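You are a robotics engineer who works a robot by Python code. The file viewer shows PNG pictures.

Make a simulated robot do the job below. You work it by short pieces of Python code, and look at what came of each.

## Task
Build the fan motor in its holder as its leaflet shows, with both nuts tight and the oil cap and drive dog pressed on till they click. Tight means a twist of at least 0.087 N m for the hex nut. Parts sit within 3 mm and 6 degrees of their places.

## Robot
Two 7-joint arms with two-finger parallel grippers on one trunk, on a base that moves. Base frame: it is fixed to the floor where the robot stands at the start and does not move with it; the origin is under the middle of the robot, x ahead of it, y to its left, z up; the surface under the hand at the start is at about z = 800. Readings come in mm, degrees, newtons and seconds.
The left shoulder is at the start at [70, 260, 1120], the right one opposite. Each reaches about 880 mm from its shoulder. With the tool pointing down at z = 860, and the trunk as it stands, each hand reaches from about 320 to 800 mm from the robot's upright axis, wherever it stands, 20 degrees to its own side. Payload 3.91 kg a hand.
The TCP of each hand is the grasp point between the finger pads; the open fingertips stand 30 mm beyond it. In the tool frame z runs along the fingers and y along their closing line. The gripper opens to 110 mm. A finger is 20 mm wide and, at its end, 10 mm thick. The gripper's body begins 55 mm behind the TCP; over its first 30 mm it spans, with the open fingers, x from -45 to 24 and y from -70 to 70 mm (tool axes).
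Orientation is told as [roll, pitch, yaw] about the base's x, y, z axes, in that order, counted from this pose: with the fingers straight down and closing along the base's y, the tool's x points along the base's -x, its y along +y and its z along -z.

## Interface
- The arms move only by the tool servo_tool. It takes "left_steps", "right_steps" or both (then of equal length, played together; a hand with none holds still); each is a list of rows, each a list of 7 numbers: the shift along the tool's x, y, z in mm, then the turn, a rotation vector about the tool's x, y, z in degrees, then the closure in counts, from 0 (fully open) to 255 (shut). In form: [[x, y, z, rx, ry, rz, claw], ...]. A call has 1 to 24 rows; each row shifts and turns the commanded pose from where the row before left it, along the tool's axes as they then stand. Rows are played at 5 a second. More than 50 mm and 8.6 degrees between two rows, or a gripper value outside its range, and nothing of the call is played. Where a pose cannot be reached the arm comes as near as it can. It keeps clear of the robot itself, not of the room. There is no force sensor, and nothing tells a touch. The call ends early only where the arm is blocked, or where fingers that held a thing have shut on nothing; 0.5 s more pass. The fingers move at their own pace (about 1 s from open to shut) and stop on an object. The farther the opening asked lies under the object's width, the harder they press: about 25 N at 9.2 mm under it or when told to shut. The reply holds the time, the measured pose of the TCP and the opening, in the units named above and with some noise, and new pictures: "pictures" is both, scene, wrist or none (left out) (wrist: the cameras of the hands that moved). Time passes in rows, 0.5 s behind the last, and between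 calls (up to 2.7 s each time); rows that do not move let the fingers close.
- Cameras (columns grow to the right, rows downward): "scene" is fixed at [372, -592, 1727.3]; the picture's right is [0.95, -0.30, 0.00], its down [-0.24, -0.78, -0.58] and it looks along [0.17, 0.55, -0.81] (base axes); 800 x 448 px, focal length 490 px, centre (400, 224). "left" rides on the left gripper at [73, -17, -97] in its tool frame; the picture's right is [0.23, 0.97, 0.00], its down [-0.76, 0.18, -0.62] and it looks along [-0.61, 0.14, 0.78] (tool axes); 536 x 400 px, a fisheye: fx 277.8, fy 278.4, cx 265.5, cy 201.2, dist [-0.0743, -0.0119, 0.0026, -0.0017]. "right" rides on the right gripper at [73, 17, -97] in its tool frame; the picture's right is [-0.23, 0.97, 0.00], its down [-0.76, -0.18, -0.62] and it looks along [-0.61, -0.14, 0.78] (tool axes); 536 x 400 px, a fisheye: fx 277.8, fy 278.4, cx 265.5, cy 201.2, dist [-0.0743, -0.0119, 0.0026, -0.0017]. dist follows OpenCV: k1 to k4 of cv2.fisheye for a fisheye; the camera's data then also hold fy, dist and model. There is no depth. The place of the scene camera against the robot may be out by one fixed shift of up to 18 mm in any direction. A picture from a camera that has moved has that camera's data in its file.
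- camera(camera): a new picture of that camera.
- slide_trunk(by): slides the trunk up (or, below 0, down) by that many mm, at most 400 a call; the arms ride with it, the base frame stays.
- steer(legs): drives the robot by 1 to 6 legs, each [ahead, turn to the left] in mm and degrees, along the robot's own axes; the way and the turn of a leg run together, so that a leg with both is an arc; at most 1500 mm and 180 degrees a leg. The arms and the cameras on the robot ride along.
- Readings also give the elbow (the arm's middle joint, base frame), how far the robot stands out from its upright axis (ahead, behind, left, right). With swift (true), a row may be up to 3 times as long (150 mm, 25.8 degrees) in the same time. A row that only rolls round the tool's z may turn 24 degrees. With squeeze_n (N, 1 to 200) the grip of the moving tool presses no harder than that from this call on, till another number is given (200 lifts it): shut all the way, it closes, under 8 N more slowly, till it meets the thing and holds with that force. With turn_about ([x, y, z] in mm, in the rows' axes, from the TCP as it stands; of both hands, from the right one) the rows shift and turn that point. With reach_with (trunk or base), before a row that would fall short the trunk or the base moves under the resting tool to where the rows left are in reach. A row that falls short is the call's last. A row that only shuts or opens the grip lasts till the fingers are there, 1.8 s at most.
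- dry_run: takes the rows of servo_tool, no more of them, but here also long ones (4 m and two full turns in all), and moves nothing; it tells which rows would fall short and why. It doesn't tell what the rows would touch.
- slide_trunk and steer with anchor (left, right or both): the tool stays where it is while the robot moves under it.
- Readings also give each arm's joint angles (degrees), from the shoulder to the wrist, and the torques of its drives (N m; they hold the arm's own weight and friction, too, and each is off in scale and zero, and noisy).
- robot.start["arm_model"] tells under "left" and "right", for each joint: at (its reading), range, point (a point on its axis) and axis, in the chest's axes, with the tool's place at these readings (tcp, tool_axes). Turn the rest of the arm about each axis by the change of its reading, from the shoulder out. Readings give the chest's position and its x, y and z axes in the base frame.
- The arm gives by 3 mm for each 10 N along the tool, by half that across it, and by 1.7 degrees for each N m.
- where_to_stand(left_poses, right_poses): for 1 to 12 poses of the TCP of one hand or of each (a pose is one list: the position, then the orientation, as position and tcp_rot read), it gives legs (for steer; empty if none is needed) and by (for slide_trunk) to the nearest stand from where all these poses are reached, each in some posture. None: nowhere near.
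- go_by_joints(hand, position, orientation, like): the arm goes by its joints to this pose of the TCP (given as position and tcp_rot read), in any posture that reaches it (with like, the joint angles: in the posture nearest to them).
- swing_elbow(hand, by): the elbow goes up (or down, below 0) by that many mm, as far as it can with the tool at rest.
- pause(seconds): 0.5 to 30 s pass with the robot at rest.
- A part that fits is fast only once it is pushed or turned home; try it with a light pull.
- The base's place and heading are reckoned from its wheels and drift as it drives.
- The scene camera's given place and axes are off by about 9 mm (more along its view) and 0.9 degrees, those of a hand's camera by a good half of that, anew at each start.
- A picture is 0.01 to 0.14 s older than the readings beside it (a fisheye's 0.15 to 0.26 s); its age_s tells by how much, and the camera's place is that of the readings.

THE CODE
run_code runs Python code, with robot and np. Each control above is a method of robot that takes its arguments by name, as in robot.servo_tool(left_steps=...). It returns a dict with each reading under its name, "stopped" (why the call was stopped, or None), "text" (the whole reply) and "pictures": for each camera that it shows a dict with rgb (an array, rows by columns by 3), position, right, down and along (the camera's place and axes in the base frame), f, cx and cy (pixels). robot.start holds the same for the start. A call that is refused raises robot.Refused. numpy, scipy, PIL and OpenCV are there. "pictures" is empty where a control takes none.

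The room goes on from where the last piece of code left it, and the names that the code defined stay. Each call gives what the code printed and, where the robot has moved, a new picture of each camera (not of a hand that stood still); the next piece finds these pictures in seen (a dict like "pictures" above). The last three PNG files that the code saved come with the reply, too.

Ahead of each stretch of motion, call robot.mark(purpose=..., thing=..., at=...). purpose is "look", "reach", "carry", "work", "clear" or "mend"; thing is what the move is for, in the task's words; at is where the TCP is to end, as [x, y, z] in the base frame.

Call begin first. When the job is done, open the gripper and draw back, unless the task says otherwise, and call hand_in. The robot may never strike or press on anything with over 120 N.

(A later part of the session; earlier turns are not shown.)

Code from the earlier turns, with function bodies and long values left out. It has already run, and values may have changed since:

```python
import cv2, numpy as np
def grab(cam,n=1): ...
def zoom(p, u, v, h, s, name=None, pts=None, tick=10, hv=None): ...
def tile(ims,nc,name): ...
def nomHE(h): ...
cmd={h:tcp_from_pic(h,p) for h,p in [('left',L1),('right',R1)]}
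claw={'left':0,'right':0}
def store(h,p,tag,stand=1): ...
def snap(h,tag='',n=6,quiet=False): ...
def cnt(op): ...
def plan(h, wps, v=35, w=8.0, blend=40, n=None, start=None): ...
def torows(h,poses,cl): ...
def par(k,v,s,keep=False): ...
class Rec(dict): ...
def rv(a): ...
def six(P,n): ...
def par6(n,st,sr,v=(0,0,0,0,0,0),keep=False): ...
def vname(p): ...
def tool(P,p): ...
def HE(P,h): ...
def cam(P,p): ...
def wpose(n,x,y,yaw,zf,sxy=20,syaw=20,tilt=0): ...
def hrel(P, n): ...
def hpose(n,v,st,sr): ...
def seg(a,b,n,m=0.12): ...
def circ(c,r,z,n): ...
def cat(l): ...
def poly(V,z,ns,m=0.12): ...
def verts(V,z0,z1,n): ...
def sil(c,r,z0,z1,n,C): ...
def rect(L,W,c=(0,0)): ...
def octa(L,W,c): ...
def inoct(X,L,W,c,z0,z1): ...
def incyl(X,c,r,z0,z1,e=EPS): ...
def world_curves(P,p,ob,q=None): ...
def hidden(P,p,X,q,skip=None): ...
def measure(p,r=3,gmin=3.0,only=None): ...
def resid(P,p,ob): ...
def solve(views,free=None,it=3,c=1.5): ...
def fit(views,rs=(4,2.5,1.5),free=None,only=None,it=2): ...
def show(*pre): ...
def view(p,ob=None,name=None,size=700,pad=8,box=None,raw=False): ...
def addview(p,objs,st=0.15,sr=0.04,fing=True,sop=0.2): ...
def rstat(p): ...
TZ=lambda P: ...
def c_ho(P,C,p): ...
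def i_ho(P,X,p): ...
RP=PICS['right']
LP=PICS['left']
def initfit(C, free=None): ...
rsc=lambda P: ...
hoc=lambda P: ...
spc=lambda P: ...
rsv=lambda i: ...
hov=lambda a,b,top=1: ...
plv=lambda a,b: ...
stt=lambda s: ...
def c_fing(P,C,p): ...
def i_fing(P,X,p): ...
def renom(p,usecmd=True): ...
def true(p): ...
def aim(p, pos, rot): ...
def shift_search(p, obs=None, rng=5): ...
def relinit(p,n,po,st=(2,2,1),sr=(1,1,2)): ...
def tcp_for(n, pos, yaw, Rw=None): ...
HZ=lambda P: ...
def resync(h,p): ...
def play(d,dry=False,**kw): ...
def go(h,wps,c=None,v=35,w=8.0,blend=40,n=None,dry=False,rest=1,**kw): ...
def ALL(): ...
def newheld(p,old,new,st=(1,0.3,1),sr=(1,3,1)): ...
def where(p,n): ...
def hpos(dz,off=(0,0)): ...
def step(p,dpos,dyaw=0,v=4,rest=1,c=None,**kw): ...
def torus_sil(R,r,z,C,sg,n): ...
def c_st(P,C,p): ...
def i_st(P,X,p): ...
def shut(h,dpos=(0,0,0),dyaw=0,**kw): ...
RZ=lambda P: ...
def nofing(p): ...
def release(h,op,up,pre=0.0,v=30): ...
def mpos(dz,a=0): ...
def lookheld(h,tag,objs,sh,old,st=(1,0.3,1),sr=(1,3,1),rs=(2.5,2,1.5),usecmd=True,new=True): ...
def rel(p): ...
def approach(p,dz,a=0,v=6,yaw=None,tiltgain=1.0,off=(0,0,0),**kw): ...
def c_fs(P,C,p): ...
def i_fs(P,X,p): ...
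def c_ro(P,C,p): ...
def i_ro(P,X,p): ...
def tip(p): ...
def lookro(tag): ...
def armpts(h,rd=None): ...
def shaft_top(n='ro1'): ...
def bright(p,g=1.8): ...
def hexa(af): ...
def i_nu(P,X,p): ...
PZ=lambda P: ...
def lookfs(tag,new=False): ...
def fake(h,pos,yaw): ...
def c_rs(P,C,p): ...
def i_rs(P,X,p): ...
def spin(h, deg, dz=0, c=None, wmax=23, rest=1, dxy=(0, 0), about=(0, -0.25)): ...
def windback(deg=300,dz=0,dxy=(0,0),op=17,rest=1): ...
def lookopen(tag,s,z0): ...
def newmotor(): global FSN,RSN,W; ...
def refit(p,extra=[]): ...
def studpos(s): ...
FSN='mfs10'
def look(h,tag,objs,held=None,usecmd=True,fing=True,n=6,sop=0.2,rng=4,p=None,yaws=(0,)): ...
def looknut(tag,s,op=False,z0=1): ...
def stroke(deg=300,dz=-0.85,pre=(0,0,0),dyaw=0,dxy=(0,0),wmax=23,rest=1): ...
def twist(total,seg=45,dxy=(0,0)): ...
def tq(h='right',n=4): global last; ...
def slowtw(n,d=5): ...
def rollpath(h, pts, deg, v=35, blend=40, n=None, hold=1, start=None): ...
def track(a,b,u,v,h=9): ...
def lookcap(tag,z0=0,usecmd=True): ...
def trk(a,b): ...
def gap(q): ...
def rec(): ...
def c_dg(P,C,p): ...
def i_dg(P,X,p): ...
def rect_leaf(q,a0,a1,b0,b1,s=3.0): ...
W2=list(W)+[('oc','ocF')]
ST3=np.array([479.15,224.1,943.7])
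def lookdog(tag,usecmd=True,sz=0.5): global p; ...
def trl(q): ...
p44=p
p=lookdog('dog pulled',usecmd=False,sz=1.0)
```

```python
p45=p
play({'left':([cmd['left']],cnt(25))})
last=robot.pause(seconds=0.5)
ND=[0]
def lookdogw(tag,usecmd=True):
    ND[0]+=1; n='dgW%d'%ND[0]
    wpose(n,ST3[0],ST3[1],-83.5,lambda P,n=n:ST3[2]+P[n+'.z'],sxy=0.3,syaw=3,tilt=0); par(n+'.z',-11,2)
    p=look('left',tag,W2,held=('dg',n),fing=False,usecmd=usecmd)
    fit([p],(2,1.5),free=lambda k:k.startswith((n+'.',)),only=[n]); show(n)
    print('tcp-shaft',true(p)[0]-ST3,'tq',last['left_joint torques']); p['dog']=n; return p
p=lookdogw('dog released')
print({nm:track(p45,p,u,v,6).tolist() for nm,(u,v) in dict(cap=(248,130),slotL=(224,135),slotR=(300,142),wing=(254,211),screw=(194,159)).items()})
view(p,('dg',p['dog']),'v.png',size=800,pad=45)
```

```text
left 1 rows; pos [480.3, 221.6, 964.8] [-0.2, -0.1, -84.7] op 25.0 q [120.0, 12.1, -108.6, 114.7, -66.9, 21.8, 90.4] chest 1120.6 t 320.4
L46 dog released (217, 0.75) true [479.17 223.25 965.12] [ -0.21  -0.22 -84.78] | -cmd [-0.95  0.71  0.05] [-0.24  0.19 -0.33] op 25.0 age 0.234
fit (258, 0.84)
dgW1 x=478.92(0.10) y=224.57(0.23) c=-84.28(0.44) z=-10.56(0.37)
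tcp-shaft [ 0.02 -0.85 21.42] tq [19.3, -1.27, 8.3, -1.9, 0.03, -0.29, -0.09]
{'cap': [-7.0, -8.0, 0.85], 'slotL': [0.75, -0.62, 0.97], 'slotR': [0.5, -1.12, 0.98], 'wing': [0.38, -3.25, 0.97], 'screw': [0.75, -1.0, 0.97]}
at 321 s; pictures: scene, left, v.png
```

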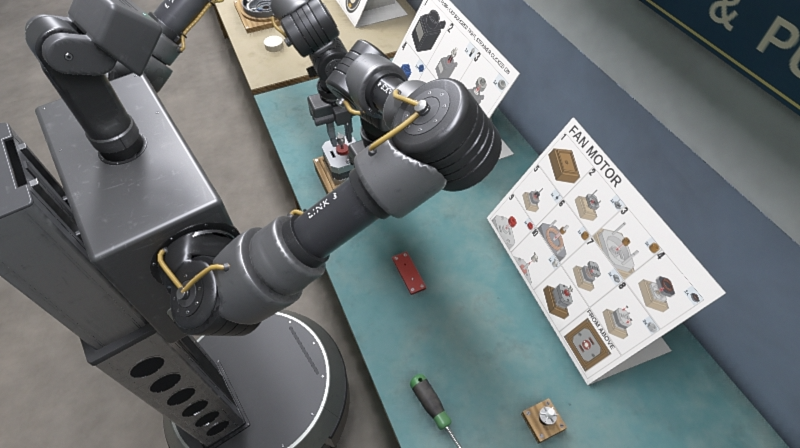

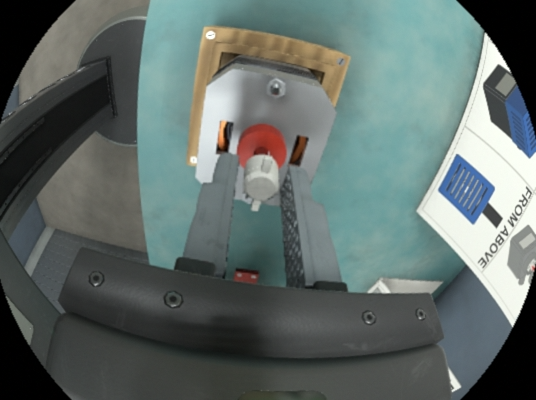

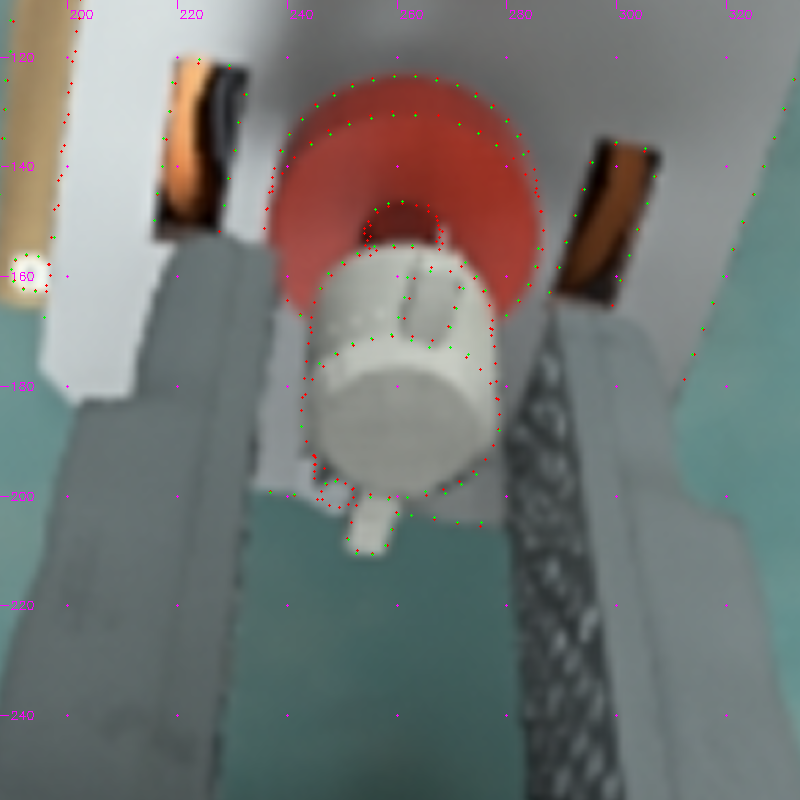

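```python
c0=cmd['left']; up=(c0[0]+[0,0.8,19.5],c0[1]); dn=(np.array([up[0][0],up[0][1],968.0]),c0[1])
robot.mark(purpose='work',thing='drive dog',at=[479.2,224.1,980.4])
p1=plan('left',[up],v=9)
play({'left':(p1+[up,up],[claw['left']]*(len(p1)+1)+[255])})
print(last['left_joint torques'])
play({'left':(plan('left',[dn],v=3)+[dn]*2,255)})
pp=look('left','dog top press',W2,fing=False,usecmd=False)
print('tcp-shaft',true(pp)[0]-ST3,'dog bottom by touch',true(pp)[0][2]-31.3-16-ST3[2],last['left_joint torques'])
view(pp,('oc','ocF'),'v.png',size=800,pad=45)
```

```text
left 7 rows; pos [479.5, 222.7, 984.7] [-0.2, -0.1, -84.7] op 0.0 q [122.0, 12.7, -107.5, 114.1, -67.9, 24.5, 89.6] chest 1120.6 t 322.7
[18.77, -0.41, 7.82, -2.23, 0.1, -0.35, -0.07]
left 10 rows; pos [478.6, 221.7, 980.7] [0.5, 0.2, -84.6] op 0.0 q [121.4, 12.5, -107.5, 114.4, -68.0, 23.3, 90.0] chest 1120.5 t 324.8
L47 dog top press (197, 0.8) true [478.7  223.37 981.15] [  0.47   0.1  -84.69] | -cmd [-1.42  0.03 13.15] [ 0.15 -0.46 -0.24] op 0.0 age 0.242
tcp-shaft [-0.45 -0.73 37.45] dog bottom by touch -9.848271321985067 [8.42, -3.21, 1.59, 0.98, 0.49, 0.01, -0.03]
at 325 s; pictures: scene, left, v.png
```

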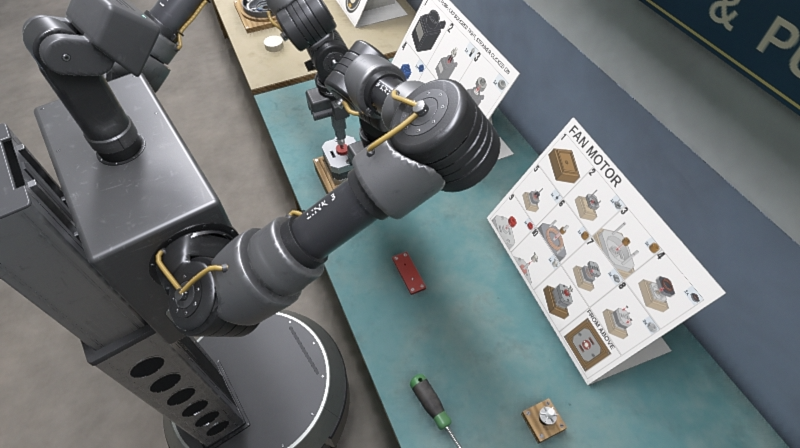

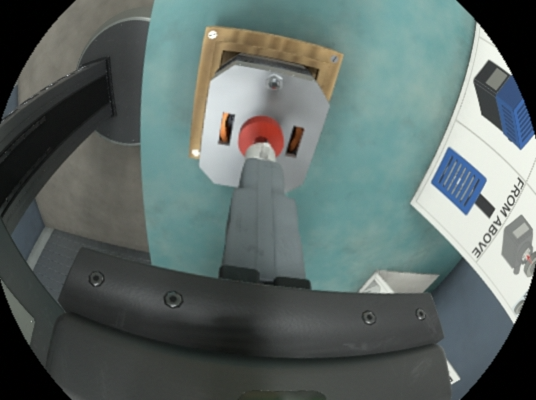

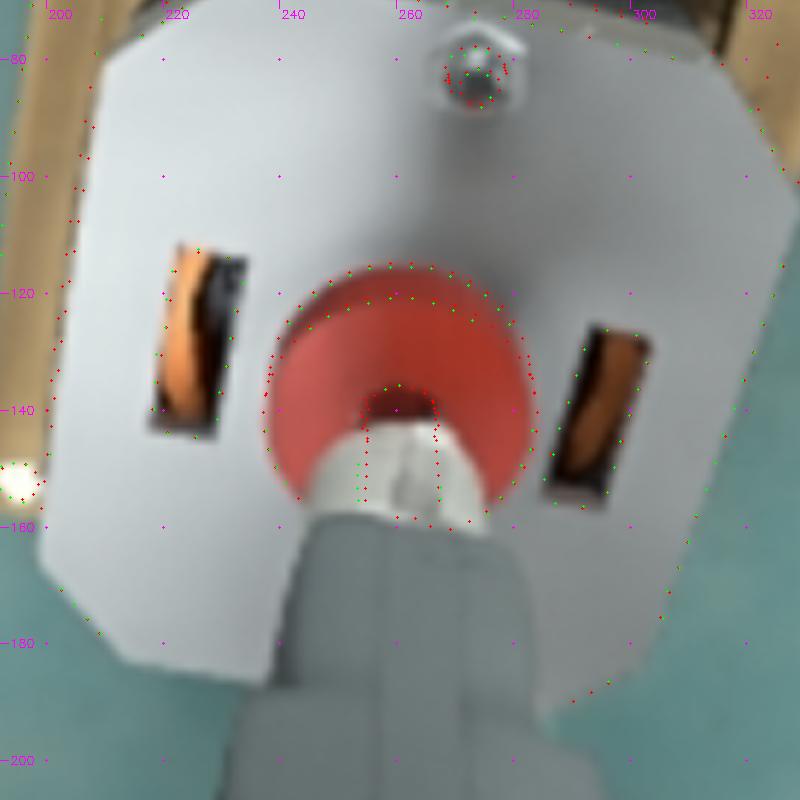

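```python
c0=cmd['left']; park=np.array([610.,290.,1030.])
robot.mark(purpose='clear',thing='drive dog',at=park.tolist())
u1=(c0[0]+[0,0,6],c0[1]); u2=(c0[0]+[0,0,14],c0[1])
ps=[u1,u2]+plan('left',[(c0[0]+[0,0,55],c0[1]),(park,[0,0,-80])],v=24,blend=22,start=u2)
play({'left':(ps+[ps[-1]]*2,[255]*5+[cnt(45)])})
last=robot.pause(seconds=1.0)
p=lookdogw('final')
sc=grab('scene',6)
tile([view(p,('fs',FSN),None,size=850,pad=25,raw=True),view(p,('fs',FSN),None,size=850,pad=25)],2,'v.png')
tile([np.array(robot.start['pictures']['scene']['rgb']),sc['rgb']],2,'w.png')
rstat(p)
```

```text
left 14 rows; pos [608.6, 289.7, 1032.2] [0.2, 0.1, -80.1] op 45.3 q [123.3, 5.4, -120.3, 75.7, -72.9, 38.3, 60.0] chest 1120.0 t 327.9
L48 final (294, 0.79) true [ 608.56  289.78 1030.61] [  0.05  -0.02 -80.19] | -cmd [-1.44 -0.22  0.61] [-0.01 -0.05 -0.19] op 45.3 age 0.246
fit (342, 0.79)
dgW2 x=478.90(0.19) y=224.50(0.24) c=-84.66(0.66) z=-11.08(0.33)
tcp-shaft [129.41  65.68  86.91] tq [22.59, -0.25, 6.96, -3.72, 0.04, -0.28, -0.08]
L48 ('ho', 'ho0') top:49 -0.10/0.18 bot:32 0.23/0.32 ver:15 -0.04/0.16 rim:15 -0.23/0.26 scr:29 -0.12/0.23
L48 ('rs', 'mrs13') bot:3 0.37/0.37 stop:11 0.25/0.25
L48 ('fs', 'mfs13') top:61 0.06/0.12 bot:9 -0.39/0.39 slot:24 0.24/0.24 holes:9 0.73/0.73
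L48 ('oc', 'ocF') top:17 0.48/0.49 hole:6 0.21/0.21 bot:14 0.53/0.53
L48 ('dg', 'dgW2') top:21 -0.15/0.24 bot:13 -0.23/0.23 wing:14 -0.09/0.17
at 329 s; pictures: scene, left, v.png, w.png
```

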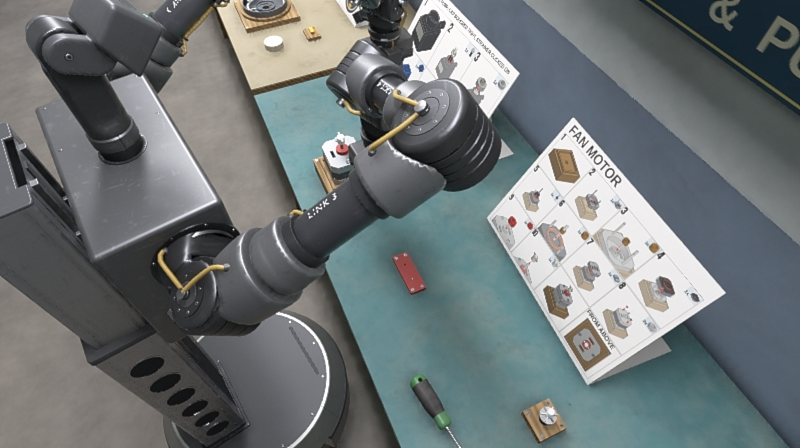

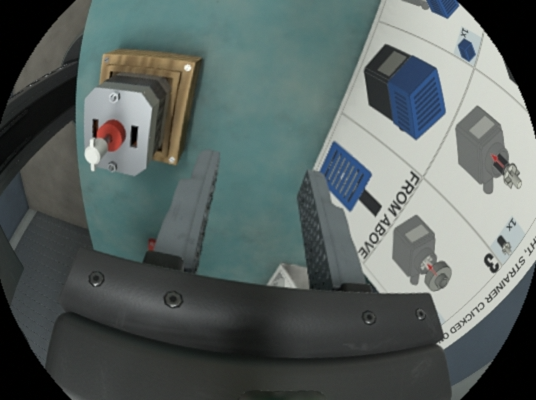

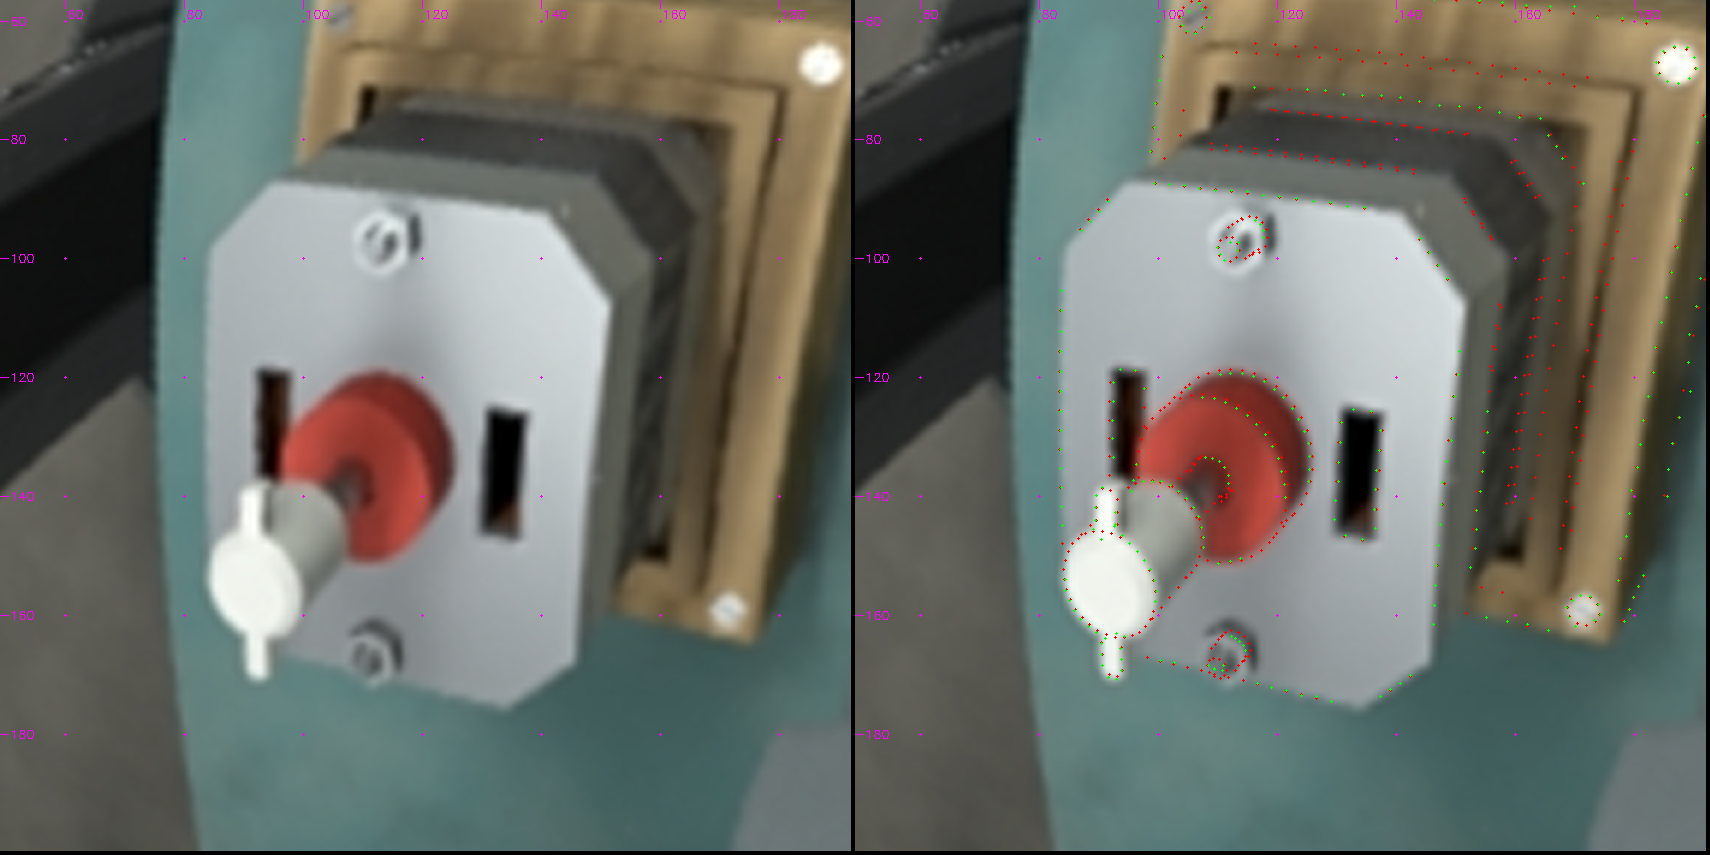

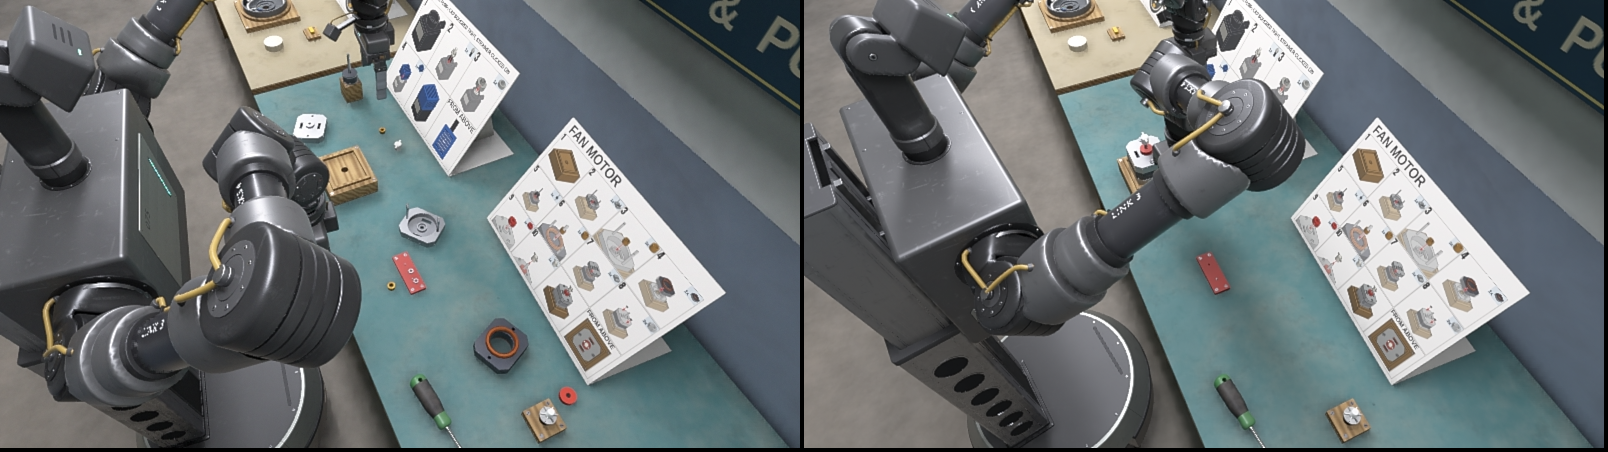

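```python
ex=[]
for s,n,c in ((1,'nuF1',99.6),(-1,'nuF2',108)):
    wpose(n,*studpos(s)[:2],c,lambda P,n=n:RZ(P)+P['fs1.z']+P['FS.H']+P[n+'.z'],sxy=0.3,syaw=20); par(n+'.z',0.3,2); ex.append(('nu',n))
VV=[p,RP[87],LP[46]]
for q in VV: q['objs']=q['objs']+ex
fit(VV,(2,1.5,1.2),free=lambda k:k.startswith(('nuF1.','nuF2.','ocF.')))
show('nuF1','nuF2','ocF','dgW2',FSN)
print(last['left_opening'],last['right_opening'],last['left_position'],last['right_position'])
tile([view(p,e,None,size=500,pad=8) for e in ex],2,'v.png')
```

```text
fit (897, 0.68)
nuF1 x=483.09(0.13) y=185.23(0.11) c=96.46(2.64) z=0.28(0.26)
nuF2 x=474.61(0.10) y=263.10(0.10) c=112.10(1.71) z=0.19(0.14)
ocF x=479.07(0.06) y=223.70(0.05) c=-0.00(0.00) z=0.63(0.08)
dgW2 x=478.90(0.19) y=224.50(0.24) c=-84.66(0.66) z=-11.08(0.33)
mfs13 x=479.06(0.09) y=223.73(0.08) c=-83.94(0.10)
45.3 37.5 [608.6, 289.3, 1032.1] [519.6, 19.4, 1008.2]
at 329 s; pictures: v.png
```

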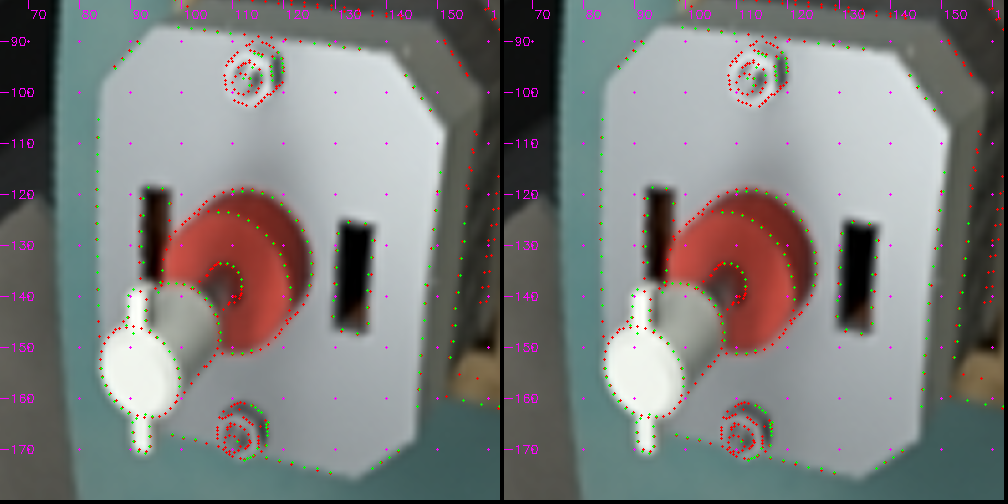

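Request:
hand_in()

```text
Handed in.
```

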